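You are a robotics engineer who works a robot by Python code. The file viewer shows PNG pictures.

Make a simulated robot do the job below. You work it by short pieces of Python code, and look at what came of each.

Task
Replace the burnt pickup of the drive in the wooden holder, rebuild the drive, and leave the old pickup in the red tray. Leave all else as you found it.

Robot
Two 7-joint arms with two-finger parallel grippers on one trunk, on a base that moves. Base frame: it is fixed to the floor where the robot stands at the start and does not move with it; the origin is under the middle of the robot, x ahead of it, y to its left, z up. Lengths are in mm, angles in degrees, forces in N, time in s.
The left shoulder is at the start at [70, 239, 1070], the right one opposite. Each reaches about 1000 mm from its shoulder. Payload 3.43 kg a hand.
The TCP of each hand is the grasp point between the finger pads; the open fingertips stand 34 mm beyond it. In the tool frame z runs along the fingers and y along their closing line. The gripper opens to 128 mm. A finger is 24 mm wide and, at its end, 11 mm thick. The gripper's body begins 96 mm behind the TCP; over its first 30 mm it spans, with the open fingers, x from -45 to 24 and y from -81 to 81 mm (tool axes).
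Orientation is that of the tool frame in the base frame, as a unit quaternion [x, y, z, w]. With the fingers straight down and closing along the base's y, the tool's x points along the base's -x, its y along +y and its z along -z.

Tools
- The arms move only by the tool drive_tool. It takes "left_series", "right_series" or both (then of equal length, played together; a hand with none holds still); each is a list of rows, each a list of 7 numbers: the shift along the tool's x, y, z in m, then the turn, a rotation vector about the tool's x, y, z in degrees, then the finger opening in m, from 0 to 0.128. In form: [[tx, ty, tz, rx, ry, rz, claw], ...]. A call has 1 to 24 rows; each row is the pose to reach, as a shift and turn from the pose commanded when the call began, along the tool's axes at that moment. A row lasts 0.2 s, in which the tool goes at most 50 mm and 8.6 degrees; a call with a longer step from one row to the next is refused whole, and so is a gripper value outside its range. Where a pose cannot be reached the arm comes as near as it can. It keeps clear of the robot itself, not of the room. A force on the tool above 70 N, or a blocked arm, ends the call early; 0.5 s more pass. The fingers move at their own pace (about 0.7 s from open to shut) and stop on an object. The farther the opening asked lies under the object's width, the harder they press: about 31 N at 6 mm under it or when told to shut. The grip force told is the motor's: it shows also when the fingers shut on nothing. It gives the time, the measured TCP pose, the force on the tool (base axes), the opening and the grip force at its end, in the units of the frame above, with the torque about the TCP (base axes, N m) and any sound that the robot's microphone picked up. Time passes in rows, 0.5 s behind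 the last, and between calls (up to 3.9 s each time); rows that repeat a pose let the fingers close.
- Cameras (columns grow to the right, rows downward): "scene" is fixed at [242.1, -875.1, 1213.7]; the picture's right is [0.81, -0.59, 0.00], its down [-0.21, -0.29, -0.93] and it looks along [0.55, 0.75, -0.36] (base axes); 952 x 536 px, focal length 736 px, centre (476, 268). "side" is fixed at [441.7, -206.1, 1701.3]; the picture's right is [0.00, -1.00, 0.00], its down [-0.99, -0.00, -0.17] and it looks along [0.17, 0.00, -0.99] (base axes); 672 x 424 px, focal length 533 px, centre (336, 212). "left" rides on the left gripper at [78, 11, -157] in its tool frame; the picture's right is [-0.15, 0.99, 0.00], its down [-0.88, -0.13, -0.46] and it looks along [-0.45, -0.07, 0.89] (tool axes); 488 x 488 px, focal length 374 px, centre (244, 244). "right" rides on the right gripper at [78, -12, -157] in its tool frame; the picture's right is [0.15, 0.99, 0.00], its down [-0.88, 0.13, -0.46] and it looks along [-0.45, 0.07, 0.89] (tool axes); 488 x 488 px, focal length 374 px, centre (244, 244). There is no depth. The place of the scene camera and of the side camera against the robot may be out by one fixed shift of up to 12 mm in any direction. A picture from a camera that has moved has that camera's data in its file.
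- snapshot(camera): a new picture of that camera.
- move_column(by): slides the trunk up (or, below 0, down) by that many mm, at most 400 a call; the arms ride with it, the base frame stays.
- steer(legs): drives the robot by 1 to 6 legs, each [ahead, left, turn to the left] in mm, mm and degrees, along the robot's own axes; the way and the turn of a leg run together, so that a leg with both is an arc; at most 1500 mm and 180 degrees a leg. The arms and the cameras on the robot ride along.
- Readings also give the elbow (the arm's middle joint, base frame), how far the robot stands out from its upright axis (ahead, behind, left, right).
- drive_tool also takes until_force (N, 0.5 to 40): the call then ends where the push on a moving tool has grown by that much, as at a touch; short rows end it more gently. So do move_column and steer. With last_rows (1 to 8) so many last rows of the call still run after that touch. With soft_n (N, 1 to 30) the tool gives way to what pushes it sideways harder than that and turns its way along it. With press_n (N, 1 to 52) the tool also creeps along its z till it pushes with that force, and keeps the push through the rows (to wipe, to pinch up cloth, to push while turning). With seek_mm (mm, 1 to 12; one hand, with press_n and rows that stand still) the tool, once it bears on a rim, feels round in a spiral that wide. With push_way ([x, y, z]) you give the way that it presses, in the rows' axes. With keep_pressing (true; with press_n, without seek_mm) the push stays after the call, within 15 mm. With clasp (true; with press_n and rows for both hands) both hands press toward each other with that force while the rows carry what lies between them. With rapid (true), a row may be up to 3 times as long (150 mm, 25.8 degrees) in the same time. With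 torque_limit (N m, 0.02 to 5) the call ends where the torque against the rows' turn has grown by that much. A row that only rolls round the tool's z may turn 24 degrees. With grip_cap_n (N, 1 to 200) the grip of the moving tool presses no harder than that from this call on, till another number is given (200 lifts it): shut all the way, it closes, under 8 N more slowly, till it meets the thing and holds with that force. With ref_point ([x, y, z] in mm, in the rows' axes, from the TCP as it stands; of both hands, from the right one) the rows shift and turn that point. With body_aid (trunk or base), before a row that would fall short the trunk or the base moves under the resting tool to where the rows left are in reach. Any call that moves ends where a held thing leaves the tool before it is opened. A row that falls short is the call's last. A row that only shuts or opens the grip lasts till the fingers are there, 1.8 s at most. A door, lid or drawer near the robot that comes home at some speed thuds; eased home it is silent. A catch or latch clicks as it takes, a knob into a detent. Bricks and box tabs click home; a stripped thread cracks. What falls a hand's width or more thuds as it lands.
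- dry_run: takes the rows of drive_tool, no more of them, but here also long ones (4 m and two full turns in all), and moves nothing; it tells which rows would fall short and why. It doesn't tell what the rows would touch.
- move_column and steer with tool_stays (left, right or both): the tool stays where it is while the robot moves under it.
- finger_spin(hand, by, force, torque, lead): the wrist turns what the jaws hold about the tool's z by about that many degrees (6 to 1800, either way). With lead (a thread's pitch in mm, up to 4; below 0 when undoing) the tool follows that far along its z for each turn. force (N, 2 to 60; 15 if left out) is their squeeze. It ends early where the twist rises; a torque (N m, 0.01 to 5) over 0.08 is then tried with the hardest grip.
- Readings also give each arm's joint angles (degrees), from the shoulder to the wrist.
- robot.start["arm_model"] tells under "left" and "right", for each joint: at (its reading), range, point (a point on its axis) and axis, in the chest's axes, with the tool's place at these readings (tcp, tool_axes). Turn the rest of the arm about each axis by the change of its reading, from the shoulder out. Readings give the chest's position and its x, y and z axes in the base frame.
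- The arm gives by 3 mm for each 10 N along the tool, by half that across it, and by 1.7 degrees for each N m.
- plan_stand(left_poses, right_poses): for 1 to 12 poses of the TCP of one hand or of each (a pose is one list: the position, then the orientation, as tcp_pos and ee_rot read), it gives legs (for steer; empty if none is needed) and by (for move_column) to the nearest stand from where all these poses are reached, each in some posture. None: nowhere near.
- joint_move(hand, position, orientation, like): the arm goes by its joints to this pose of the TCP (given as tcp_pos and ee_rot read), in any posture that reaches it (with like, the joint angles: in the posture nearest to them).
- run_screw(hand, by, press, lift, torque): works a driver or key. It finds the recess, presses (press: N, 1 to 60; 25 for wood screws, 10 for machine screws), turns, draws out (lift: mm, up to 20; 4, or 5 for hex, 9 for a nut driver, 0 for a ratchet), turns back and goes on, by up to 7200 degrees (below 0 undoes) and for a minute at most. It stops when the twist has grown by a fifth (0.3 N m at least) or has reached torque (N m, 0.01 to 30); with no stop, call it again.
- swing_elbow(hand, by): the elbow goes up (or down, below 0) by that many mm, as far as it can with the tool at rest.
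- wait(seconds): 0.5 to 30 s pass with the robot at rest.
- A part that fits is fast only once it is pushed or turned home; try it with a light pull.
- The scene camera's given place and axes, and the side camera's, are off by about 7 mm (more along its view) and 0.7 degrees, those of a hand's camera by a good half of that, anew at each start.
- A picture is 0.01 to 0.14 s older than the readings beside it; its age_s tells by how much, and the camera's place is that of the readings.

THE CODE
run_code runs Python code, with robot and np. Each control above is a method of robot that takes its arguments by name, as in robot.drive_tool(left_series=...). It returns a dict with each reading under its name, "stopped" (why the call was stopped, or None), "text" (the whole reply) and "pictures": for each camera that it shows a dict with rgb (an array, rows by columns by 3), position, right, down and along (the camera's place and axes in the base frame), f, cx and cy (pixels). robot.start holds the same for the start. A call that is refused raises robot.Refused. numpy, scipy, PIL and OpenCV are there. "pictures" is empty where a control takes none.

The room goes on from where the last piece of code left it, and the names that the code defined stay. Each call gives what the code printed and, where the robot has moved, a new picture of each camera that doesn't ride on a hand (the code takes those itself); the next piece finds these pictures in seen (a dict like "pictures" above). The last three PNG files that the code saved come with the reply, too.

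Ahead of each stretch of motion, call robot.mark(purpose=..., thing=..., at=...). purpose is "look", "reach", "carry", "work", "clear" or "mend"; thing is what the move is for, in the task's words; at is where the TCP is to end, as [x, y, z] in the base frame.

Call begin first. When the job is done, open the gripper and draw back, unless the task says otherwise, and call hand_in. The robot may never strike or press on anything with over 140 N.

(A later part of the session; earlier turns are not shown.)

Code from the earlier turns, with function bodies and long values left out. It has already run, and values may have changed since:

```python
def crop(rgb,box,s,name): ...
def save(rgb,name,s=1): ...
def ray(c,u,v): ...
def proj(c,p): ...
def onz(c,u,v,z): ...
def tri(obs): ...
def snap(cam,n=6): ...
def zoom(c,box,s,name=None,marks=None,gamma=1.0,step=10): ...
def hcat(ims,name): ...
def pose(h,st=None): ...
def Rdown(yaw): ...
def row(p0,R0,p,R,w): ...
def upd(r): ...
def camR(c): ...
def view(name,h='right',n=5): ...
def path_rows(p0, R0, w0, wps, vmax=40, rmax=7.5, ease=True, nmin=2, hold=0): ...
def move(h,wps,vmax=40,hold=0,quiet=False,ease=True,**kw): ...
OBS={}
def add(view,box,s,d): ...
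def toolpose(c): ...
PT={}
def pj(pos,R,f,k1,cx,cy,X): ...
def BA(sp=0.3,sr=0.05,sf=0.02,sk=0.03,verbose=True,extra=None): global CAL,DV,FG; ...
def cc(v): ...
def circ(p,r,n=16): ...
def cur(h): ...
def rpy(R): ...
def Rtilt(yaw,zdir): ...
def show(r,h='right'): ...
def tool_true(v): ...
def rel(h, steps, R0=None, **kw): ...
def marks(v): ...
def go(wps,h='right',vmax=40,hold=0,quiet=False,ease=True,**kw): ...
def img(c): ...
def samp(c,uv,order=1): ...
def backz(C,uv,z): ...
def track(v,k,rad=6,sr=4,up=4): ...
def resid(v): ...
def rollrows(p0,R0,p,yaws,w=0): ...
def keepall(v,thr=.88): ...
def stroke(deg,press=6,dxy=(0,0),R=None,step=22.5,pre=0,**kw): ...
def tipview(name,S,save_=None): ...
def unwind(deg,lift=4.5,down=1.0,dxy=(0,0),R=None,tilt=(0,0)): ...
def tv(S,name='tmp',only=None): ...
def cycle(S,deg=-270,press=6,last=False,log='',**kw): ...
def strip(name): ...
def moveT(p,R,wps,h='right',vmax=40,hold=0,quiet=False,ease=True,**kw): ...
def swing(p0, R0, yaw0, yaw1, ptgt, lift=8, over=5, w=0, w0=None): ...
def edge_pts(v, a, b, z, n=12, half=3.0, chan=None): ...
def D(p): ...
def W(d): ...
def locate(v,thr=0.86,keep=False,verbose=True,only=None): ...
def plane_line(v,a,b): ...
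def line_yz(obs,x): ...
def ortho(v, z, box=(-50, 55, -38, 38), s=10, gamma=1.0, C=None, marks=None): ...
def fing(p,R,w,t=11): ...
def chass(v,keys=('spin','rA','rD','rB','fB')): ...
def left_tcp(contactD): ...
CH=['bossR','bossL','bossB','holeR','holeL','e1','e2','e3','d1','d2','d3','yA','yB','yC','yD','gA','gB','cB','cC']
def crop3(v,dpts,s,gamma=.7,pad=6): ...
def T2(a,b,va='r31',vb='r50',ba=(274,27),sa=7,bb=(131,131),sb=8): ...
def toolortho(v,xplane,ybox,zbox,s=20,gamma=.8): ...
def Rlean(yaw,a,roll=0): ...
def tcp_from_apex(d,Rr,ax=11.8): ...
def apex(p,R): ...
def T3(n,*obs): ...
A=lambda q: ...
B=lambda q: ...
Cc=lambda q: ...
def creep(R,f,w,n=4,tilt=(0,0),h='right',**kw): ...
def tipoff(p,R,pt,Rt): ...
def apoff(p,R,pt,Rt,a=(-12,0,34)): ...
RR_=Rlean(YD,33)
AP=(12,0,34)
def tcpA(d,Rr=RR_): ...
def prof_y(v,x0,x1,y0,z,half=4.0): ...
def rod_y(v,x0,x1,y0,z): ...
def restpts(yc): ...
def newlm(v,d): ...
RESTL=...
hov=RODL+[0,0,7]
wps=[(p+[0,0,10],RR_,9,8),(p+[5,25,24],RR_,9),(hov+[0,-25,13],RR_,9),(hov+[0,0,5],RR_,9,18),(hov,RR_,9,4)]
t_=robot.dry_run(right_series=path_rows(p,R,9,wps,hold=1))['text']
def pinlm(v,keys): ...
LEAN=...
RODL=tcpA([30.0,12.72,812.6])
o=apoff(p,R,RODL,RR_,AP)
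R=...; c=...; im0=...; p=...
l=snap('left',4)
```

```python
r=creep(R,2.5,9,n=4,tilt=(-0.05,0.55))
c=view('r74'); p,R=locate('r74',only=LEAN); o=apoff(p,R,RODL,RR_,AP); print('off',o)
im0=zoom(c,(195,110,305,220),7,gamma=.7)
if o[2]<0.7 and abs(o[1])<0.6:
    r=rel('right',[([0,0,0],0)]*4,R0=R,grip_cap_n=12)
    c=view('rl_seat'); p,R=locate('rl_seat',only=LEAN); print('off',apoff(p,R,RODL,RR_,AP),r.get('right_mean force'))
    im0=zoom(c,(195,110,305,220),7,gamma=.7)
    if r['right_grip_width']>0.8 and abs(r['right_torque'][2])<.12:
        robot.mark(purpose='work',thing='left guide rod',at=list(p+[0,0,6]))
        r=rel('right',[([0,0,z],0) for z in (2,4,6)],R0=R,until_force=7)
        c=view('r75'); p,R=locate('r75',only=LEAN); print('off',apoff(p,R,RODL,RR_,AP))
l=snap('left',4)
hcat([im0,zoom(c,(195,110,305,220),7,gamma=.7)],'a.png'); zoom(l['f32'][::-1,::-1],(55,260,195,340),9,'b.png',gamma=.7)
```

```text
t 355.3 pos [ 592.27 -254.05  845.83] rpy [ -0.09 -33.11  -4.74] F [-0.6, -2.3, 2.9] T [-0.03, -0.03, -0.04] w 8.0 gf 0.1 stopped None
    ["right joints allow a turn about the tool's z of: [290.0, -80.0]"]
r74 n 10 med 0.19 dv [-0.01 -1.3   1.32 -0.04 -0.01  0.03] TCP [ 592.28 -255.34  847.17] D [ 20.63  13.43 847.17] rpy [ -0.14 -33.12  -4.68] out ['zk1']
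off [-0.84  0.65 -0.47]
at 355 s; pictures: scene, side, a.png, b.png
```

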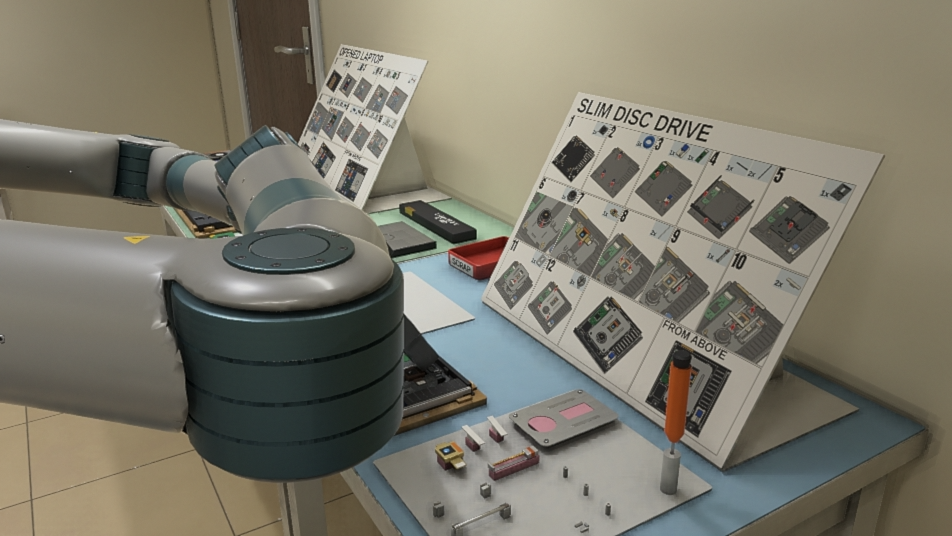

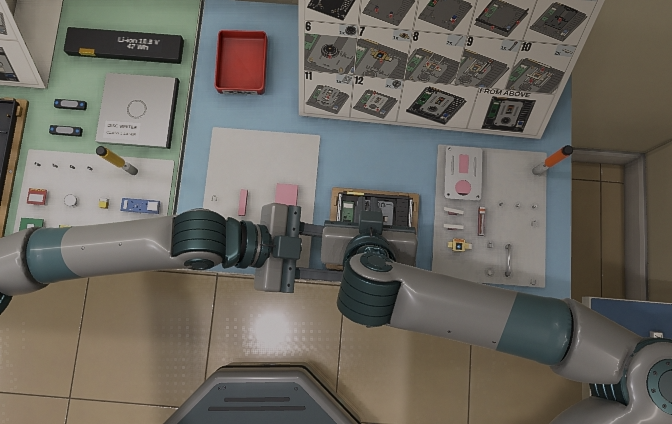

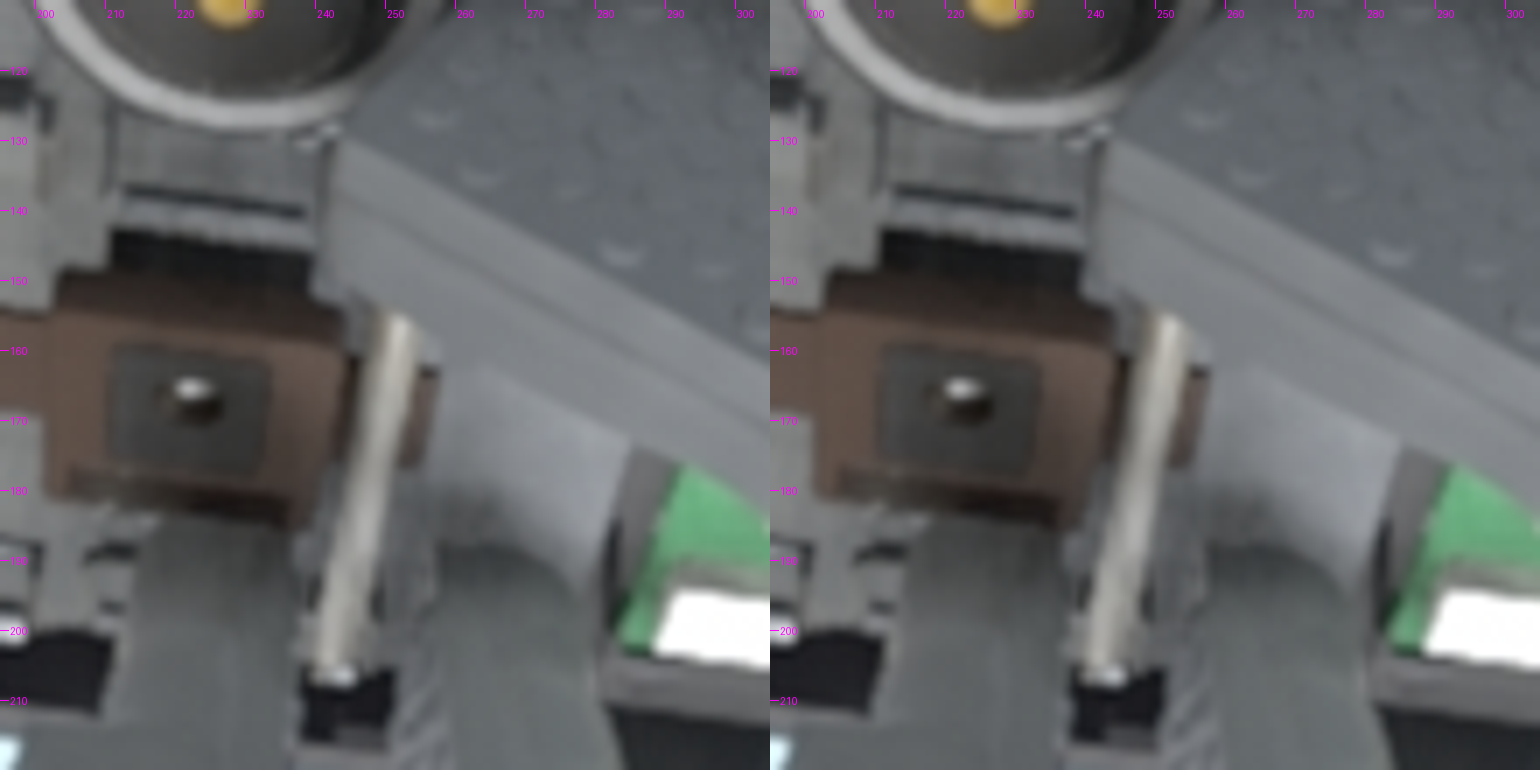

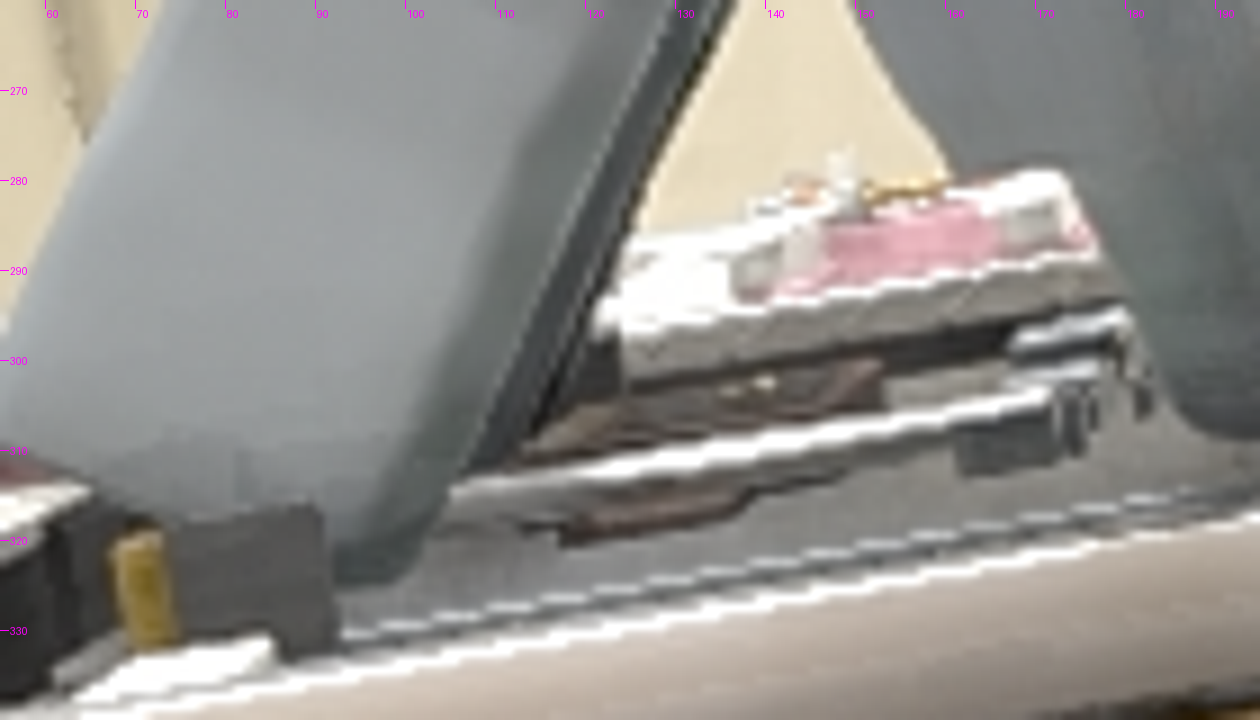

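```python
r=rel('right',[([0,0,0],0)]*5,R0=R,grip_cap_n=12,soft_n=1.5)
c=view('rl_seat'); p,R=locate('rl_seat',only=LEAN); print('off',apoff(p,R,RODL,RR_,AP),r.get('right_mean force'))
im0=zoom(c,(195,110,305,220),7,gamma=.7)
if r['right_grip_width']>0.8 and abs(r['right_torque'][2])<.12:
    robot.mark(purpose='work',thing='left guide rod',at=list(p+[0,0,6]))
    r=rel('right',[([0,0,z],0) for z in (2,4,6)],R0=R,until_force=7)
    c=view('r75'); p,R=locate('r75',only=LEAN); print('off',apoff(p,R,RODL,RR_,AP))
l=snap('left',4)
hcat([im0,zoom(c,(195,110,305,220),7,gamma=.7)],'a.png'); zoom(l['f32'][::-1,::-1],(55,260,195,340),9,'b.png',gamma=.7)
```

```text
t 356.7 pos [ 592.3  -253.96  845.85] rpy [ -0.06 -33.2   -4.73] F [-1.2, 0.7, 1.3] T [0.02, -0.03, -0.01] w 2.6 gf 13.7 stopped None
    ["right joints allow a turn about the tool's z of: [290.0, -80.0]"]
rl_seat n 11 med 0.19 dv [-0.12 -1.51  1.16 -0.02 -0.03 -0.05] TCP [ 592.22 -255.61  847.08] D [ 20.6   13.15 847.08] rpy [ -0.08 -33.22  -4.76] out []
off [-0.81  0.39 -0.54] [-0.48, 0.32, 1.54]
t 357.9 pos [ 592.33 -254.03  854.14] rpy [ -0.08 -33.35  -4.77] F [0.7, -0.5, -0.3] T [0.02, 0.0, 0.04] w 2.6 gf 13.3 stopped None
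    ["right joints allow a turn about the tool's z of: [290.0, -80.0]"]
r75 n 13 med 0.22 dv [ 0.3  -1.53 -1.74 -0.02  0.02  0.01] TCP [ 592.6  -255.58  852.34] D [ 20.97  13.22 852.34] rpy [ -0.11 -33.33  -4.74] out []
off [-0.37  0.45  4.74]
at 358 s; pictures: scene, side, a.png, b.png
```

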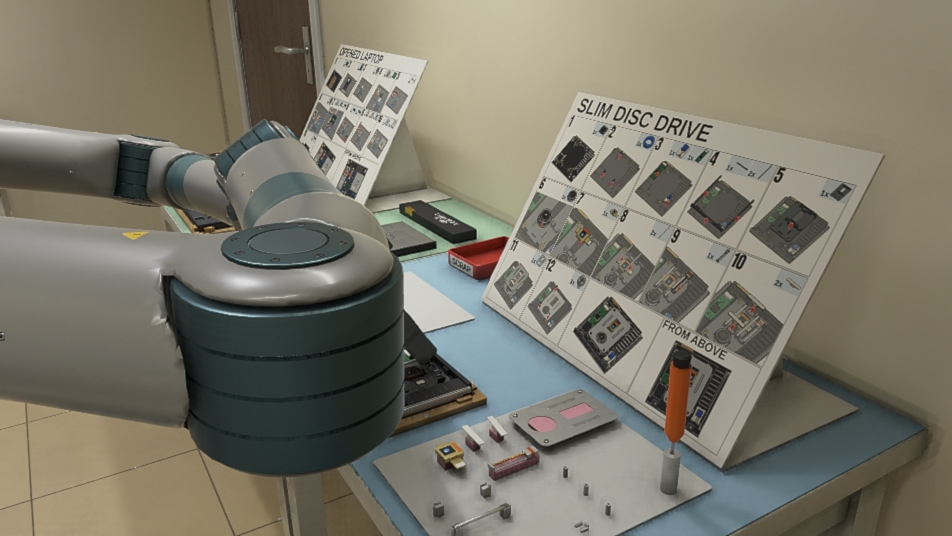

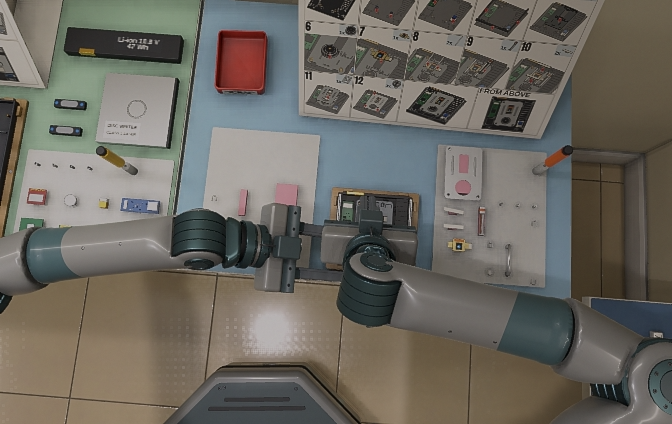

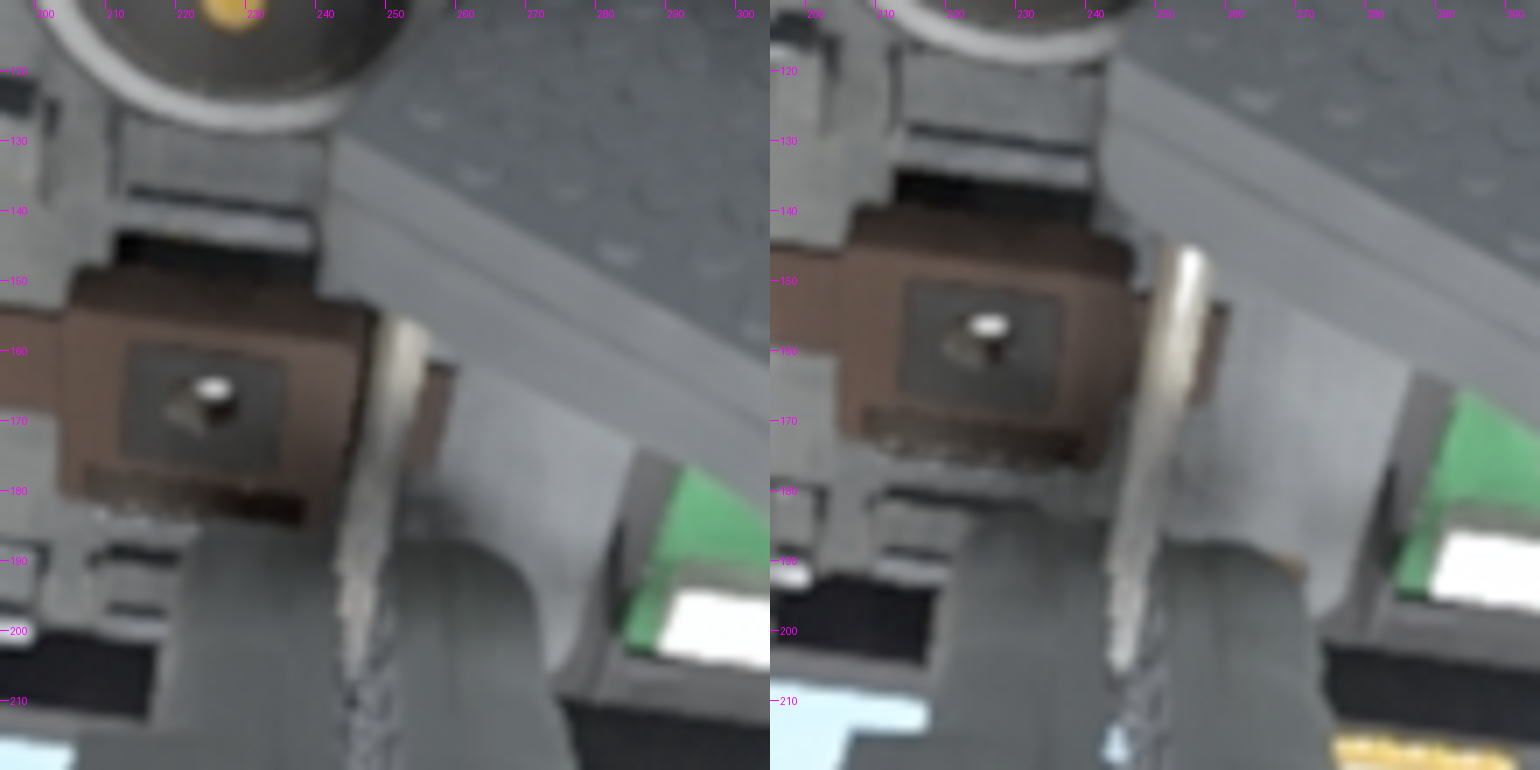

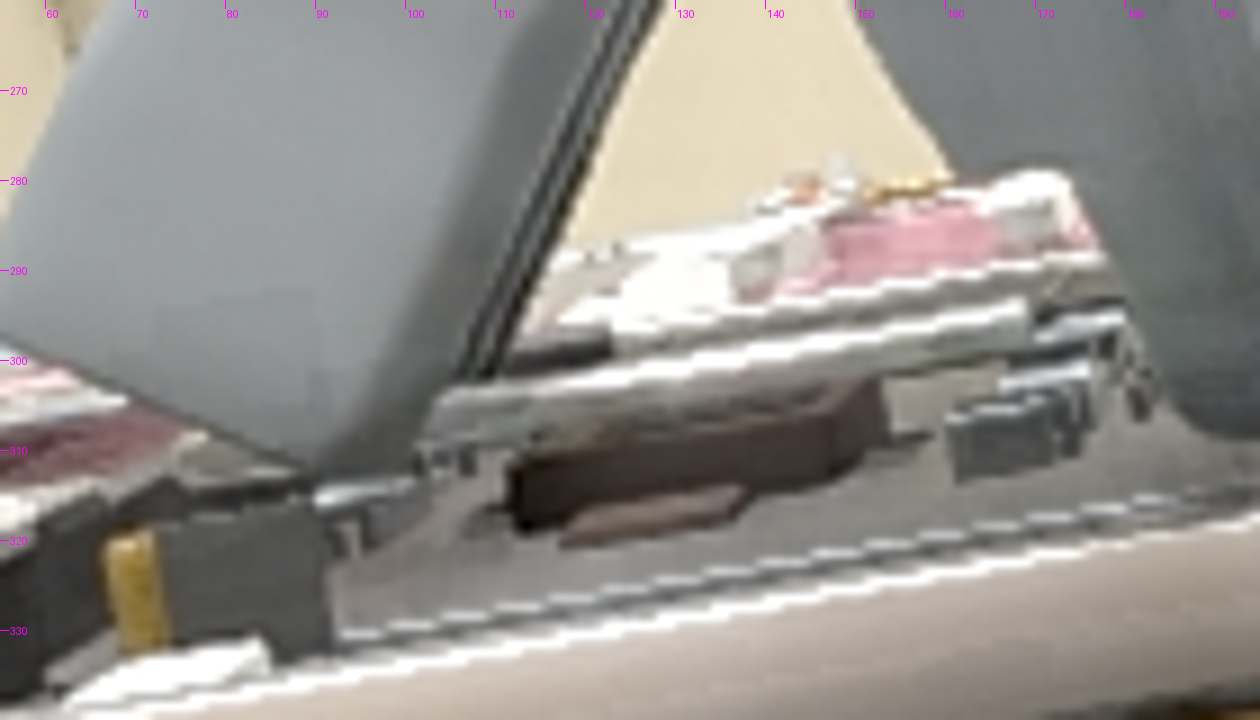

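```python
ps,RLS=tool_true('rl_seat')
RODinL=RLS.inv().apply(W([17.1,13.1,814.6])-ps)
tgt=W([-35.8,-195.5,811.35])-RLS.apply(RODinL); print(tgt)
robot.mark(purpose='carry',thing='left guide rod',at=list(tgt))
wps=[(p+[0,-4,10],RLS,0,10),(p+[-3,-50,17],RLS,0,30),(tgt+[5,25,22],RLS,0),(tgt+[0,0,11],RLS,0,20),(tgt+[0,0,5.5],RLS,0,6)]
r=moveT(p,R,wps,hold=1)
c=view('r76'); p,R=locate('r76',only=RESTL); o=apoff(p,R,tgt,RLS,RODinL); print('off',o)
C=cc('r76'); zoom(c,(150,85,345,235),6,'a.png',marks=[proj(C,q) for q in restpts(-225.6)+restpts(-195.5)],gamma=1.2)
```

```text
[ 521.97 -459.03  843.83]
t 360.5 pos [ 522.61 -459.06  849.98] rpy [ -0.17 -32.57  -4.61] F [-0.2, -1.0, 0.3] T [0.03, 0.02, -0.01] w 2.6 gf 13.8 stopped None
    ["right joints allow a turn about the tool's z of: [290.0, -40.0]"]
r76 n 10 med 0.41 dv [-0.96  0.06  0.44  0.05  0.01 -0.08] TCP [ 521.64 -459.15  850.41] D [ -32.62 -195.6   850.41] rpy [ -0.11 -32.56  -4.72] out ['xE', 'xJ']
off [-0.7  -0.17  6.62]
at 360 s; pictures: scene, side, a.png
```

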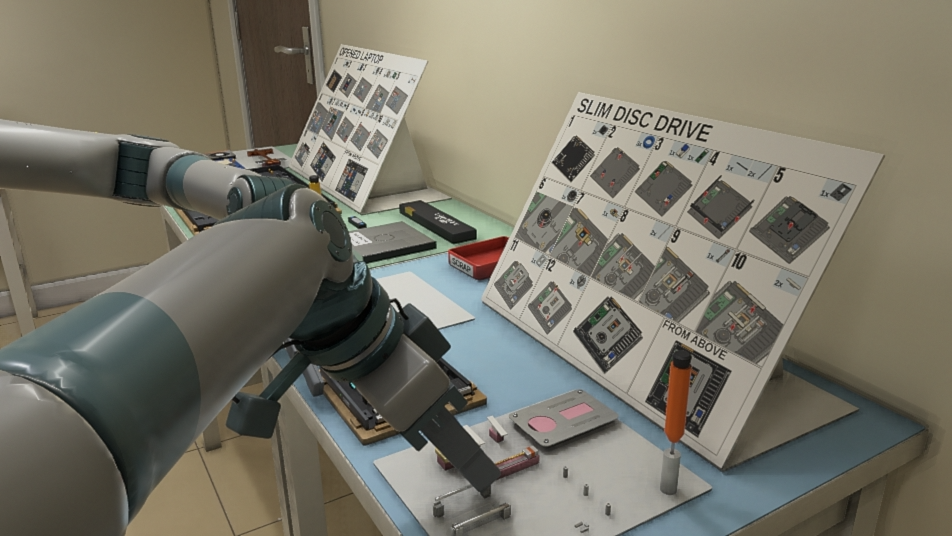

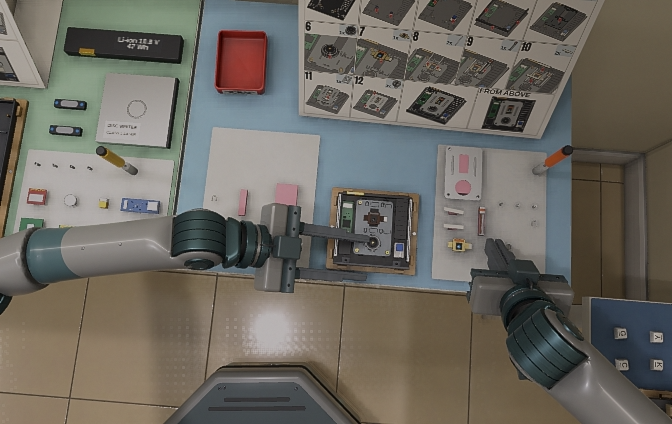

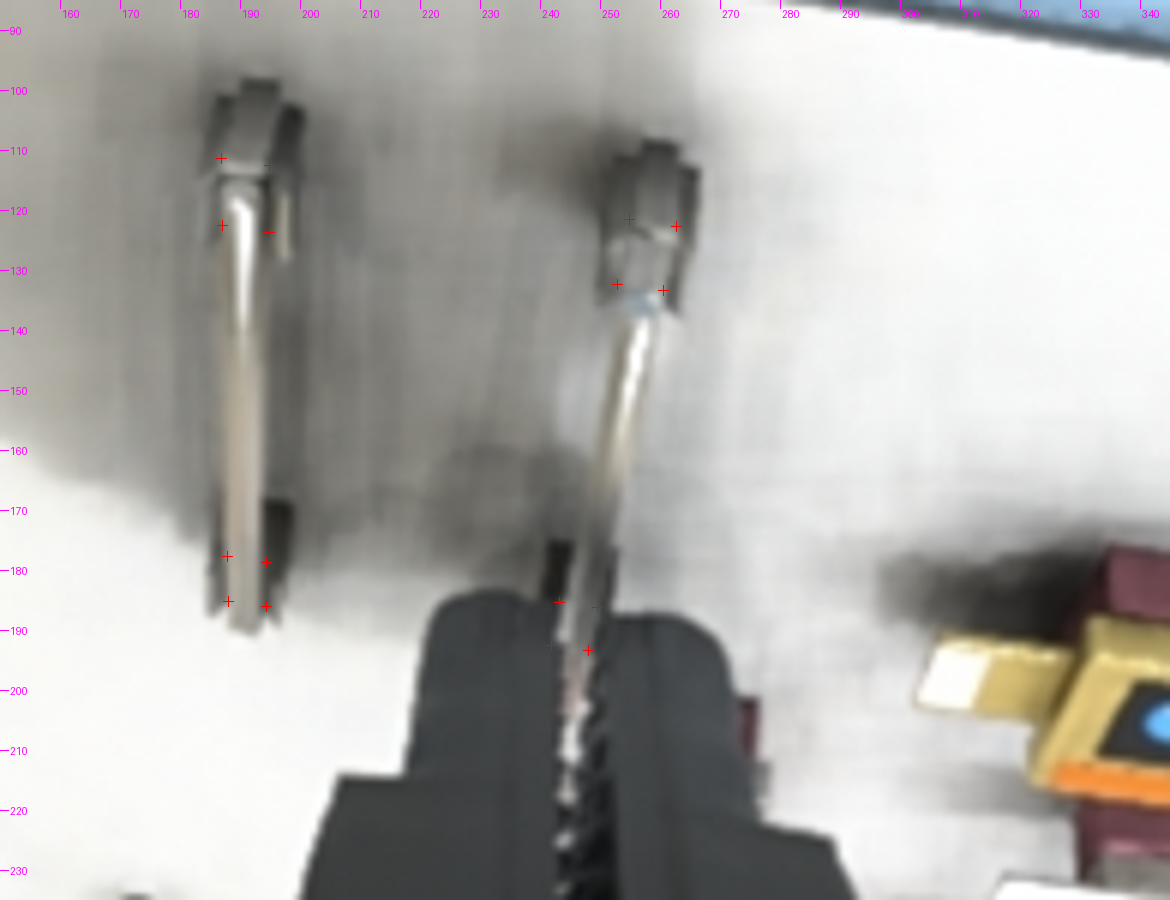

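```python
r=creep(R,3,0,n=4,tilt=(0.19,0.04))
c=view('r77'); p,R=locate('r77',only=RESTL); o=apoff(p,R,tgt,RLS,RODinL); print('off',o)
if np.abs(o[:2]).max()<0.8 and o[2]>0.5:
    r=creep(R,2,0,n=4,tilt=tuple(np.clip(-o[:2]/max(o[2],1),-.5,.5)))
c=view('rl_pad'); p,R=locate('rl_pad',only=RESTL); o=apoff(p,R,tgt,RLS,RODinL); print('off',o)
zoom(c,(170,100,300,220),8,'a.png',gamma=1.2)
```

```text
t 361.6 pos [ 521.72 -458.54  845.94] rpy [ -0.1  -32.7   -4.71] F [1.5, 0.1, 0.6] T [0.01, 0.0, 0.0] w 2.6 gf 14.1 stopped None
    ["right joints allow a turn about the tool's z of: [290.0, -50.0]"]
r77 n 9 med 0.54 dv [ 0.12 -0.49  0.34  0.01  0.05  0.01] TCP [ 521.77 -458.98  846.15] D [ -32.51 -195.42  846.15] rpy [ -0.08 -32.65  -4.71] out ['xC', 'xE', 'xJ']
off [-0.53  0.03  2.36]
t 362.6 pos [ 522.43 -458.65  844.29] rpy [ -0.22 -32.65  -4.66] F [-0.9, 0.0, 1.7] T [0.0, -0.03, -0.05] w 2.6 gf 13.4 stopped None
    ["right joints allow a turn about the tool's z of: [290.0, -50.0]"]
rl_pad n 9 med 0.46 dv [-0.07  0.15  1.22  0.02  0.03  0.  ] TCP [ 522.32 -458.45  845.43] D [ -32.   -194.85  845.43] rpy [ -0.2  -32.62  -4.67] out ['xJ', 'lens']
off [-0.05  0.54  1.63]
at 363 s; pictures: scene, side, a.png
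```

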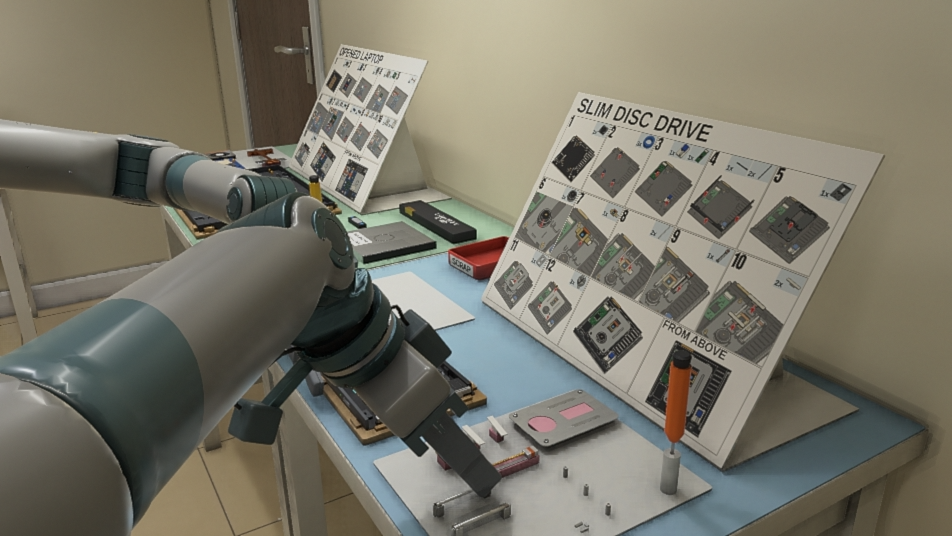

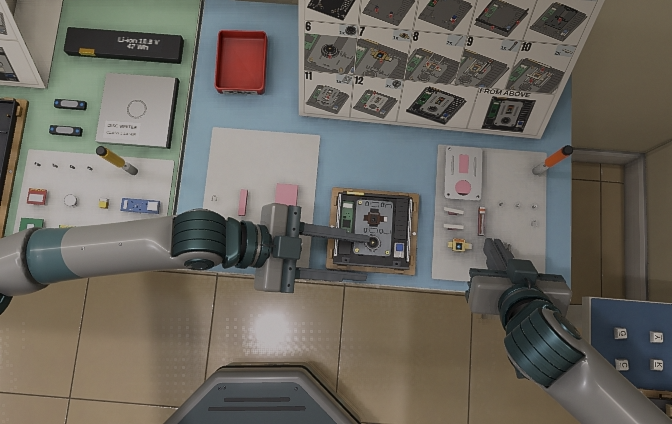

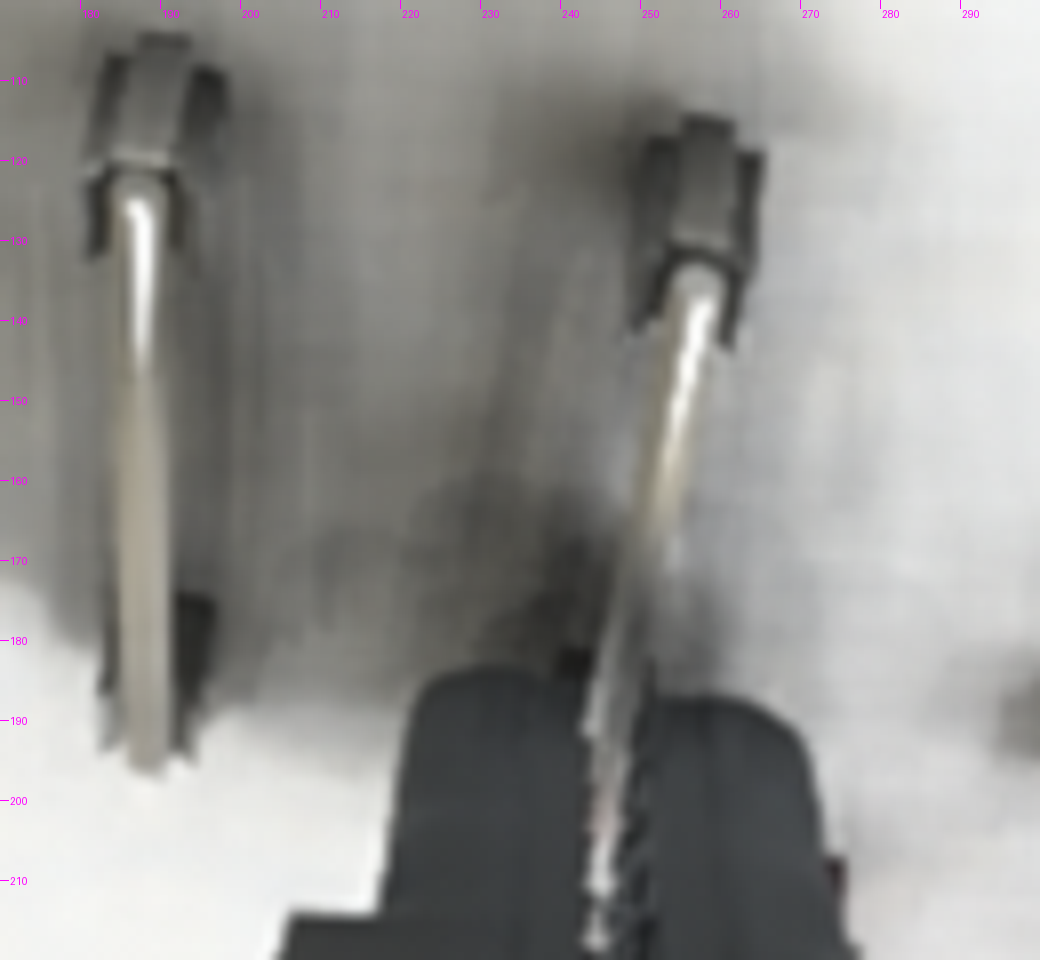

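```python
r=creep(R,2.5,0,n=4,tilt=(-0.1,-0.5))
c=view('rl_pad'); p,R=locate('rl_pad',only=RESTL); o=apoff(p,R,tgt,RLS,RODinL); print('off',o,r.get('right_mean force'))
zoom(c,(170,100,300,220),8,'a.png',gamma=1.2)
```

```text
t 363.6 pos [ 522.39 -458.64  844.11] rpy [ -0.16 -32.62  -4.65] F [-0.3, -0.1, 2.7] T [-0.01, 0.01, -0.02] w 2.6 gf 13.7 stopped None
    ["right joints allow a turn about the tool's z of: [290.0, -50.0]"]
rl_pad n 9 med 0.33 dv [-0.04  0.06  1.    0.02  0.02  0.01] TCP [ 522.33 -458.52  845.07] D [ -31.99 -194.92  845.07] rpy [ -0.13 -32.6   -4.65] out ['xJ']
off [-0.04  0.5   1.28] [-1.41, -0.18, 2.62]
at 364 s; pictures: scene, side, a.png
```

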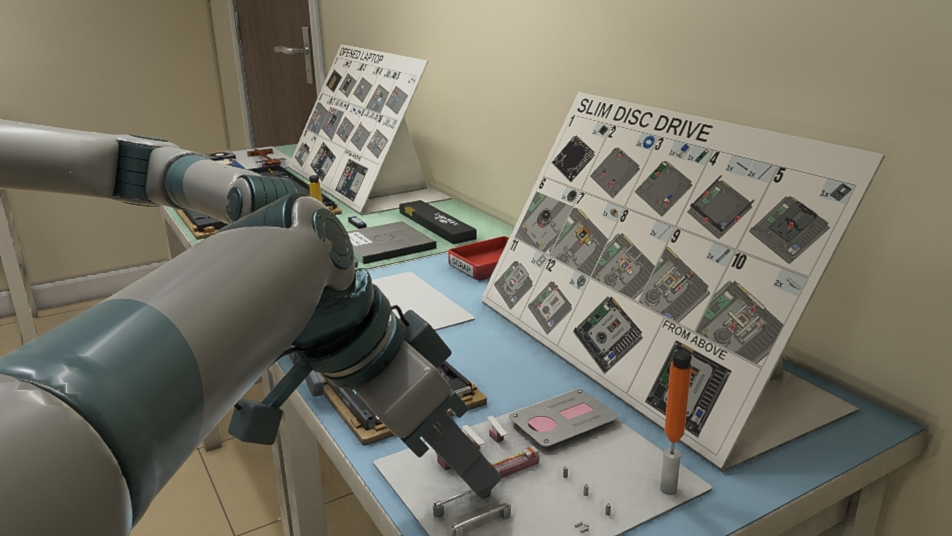

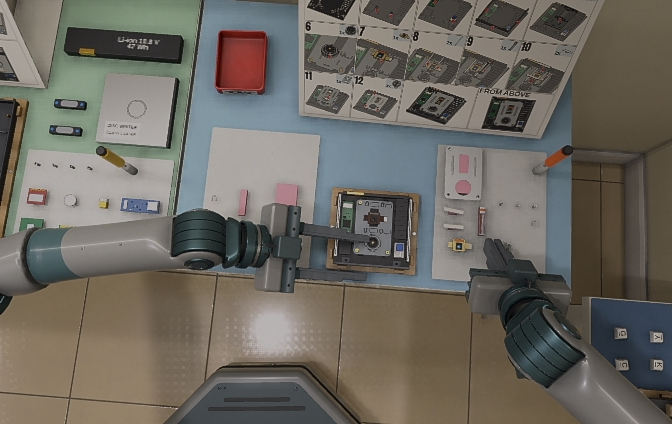

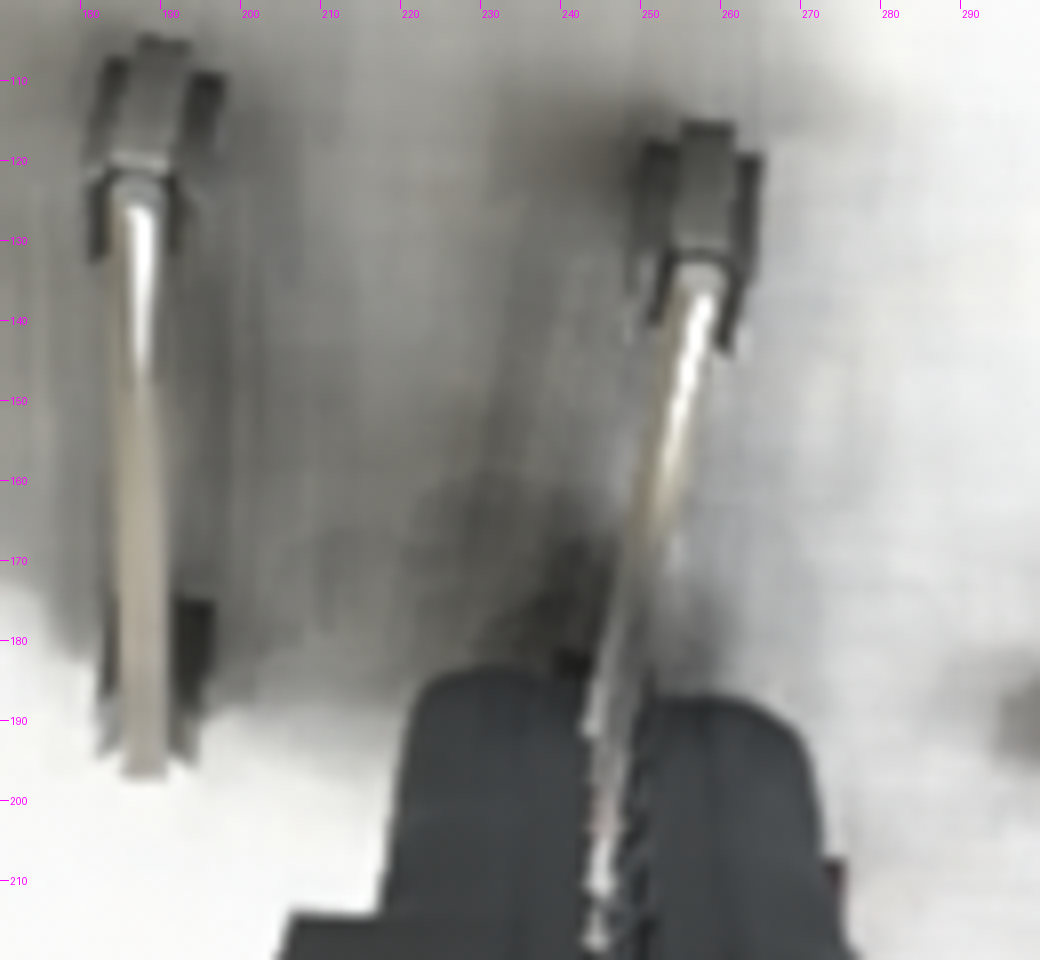

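```python
r=creep(R,3,0,n=4,tilt=(-0.9,-0.15))
c=view('rl_pad'); p,R=locate('rl_pad',only=RESTL); o=apoff(p,R,tgt,RLS,RODinL); print('off',o,r.get('right_mean force'))
zoom(c,(170,100,300,220),8,'a.png',gamma=1.2)
```

```text
t 364.8 pos [ 520.21 -460.16  844.12] rpy [ -0.2  -32.7   -4.73] F [0.4, 0.2, 1.4] T [0.0, -0.03, 0.0] w 2.6 gf 13.1 stopped None
    ["right joints allow a turn about the tool's z of: [290.0, -50.0]"]
rl_pad n 9 med 0.4 dv [1.1  1.43 0.4  0.05 0.01 0.05] TCP [ 521.29 -458.52  844.49] D [ -33.02 -195.    844.49] rpy [ -0.14 -32.69  -4.7 ] out ['xC', 'lens']
off [-1.02  0.42  0.69] [-0.06, 0.33, 2.14]
at 365 s; pictures: scene, side, a.png
```

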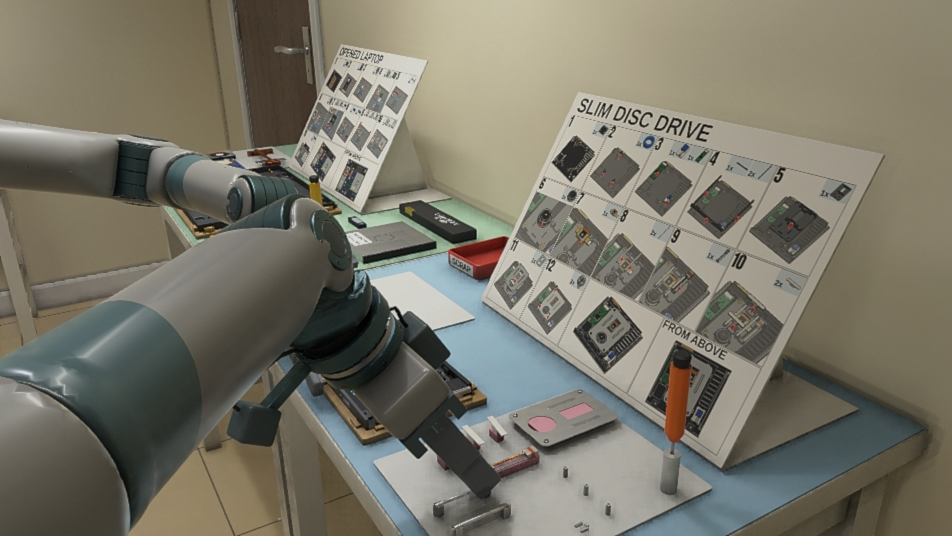

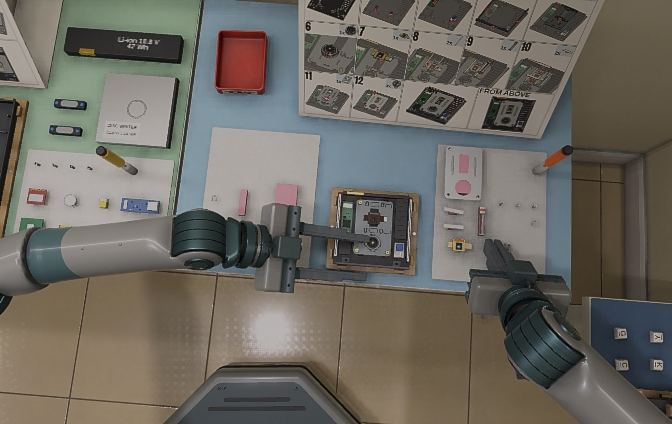

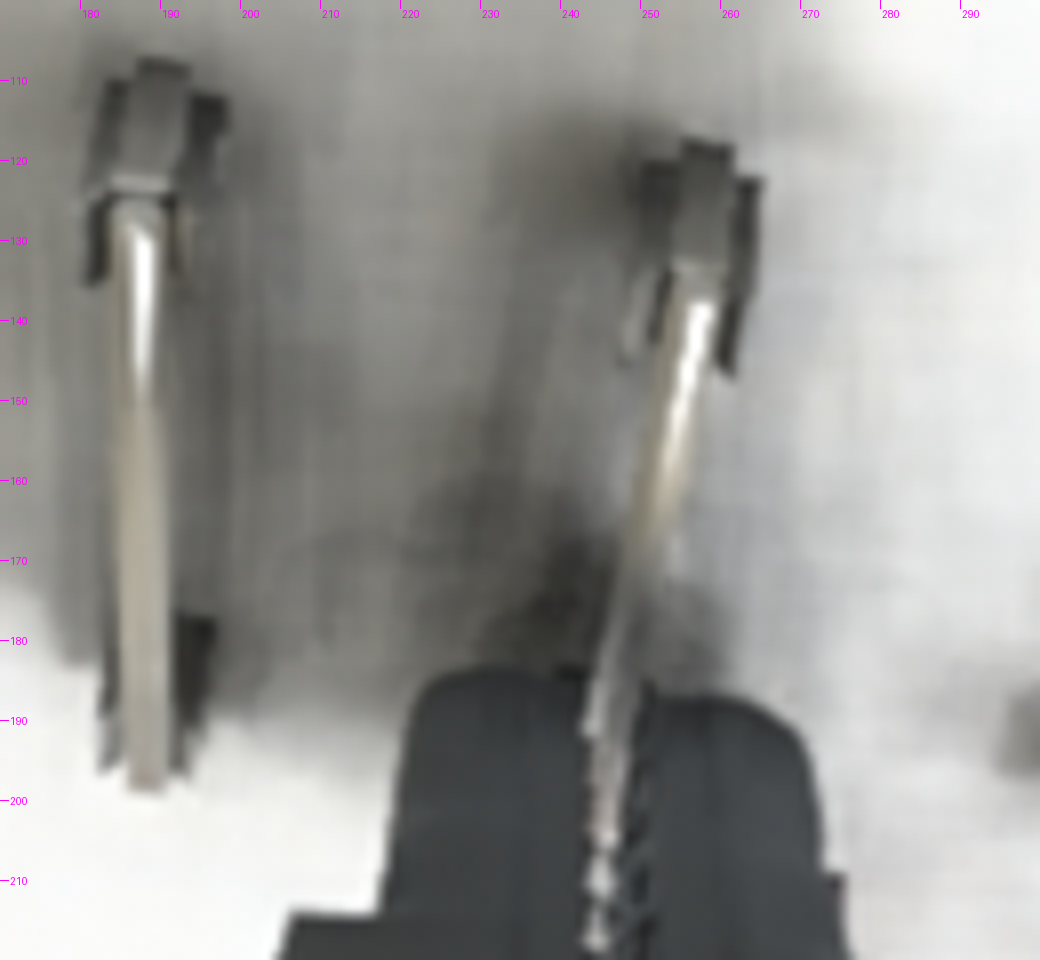

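```python
robot.mark(purpose='clear',thing='left guide rod',at=list(p+[0,0,12]))
r=rel('right',[([0,0,0],9)]*2,R0=R)
c=view('rl_rel',n=3); p,R=locate('rl_rel',only=RESTL)
zoom(c,(170,100,300,220),6,'a.png',gamma=1.2)
s=snap('scene',5); sd=snap('side',5)
zoom(s,(435,225,525,290),12,'b.png',gamma=.8); zoom(sd,(200,15,310,110),10,'c.png',gamma=.8)
```

```text
t 365.8 pos [ 521.66 -459.03  844.03] rpy [  0.04 -32.65  -4.81] F [0.0, 0.5, -0.5] T [0.01, 0.01, -0.01] w 8.5 gf 0.1 stopped None
    ["right joints allow a turn about the tool's z of: [290.0, -50.0]"]
rl_rel n 8 med 0.45 dv [-0.67  0.24 -0.12  0.01  0.1   0.05] TCP [ 520.83 -458.64  843.65] D [ -33.47 -195.16  843.65] rpy [  0.03 -32.55  -4.75] out ['xB1', 'xJ', 'lens']
at 366 s; pictures: scene, side, a.png, b.png, c.png
```

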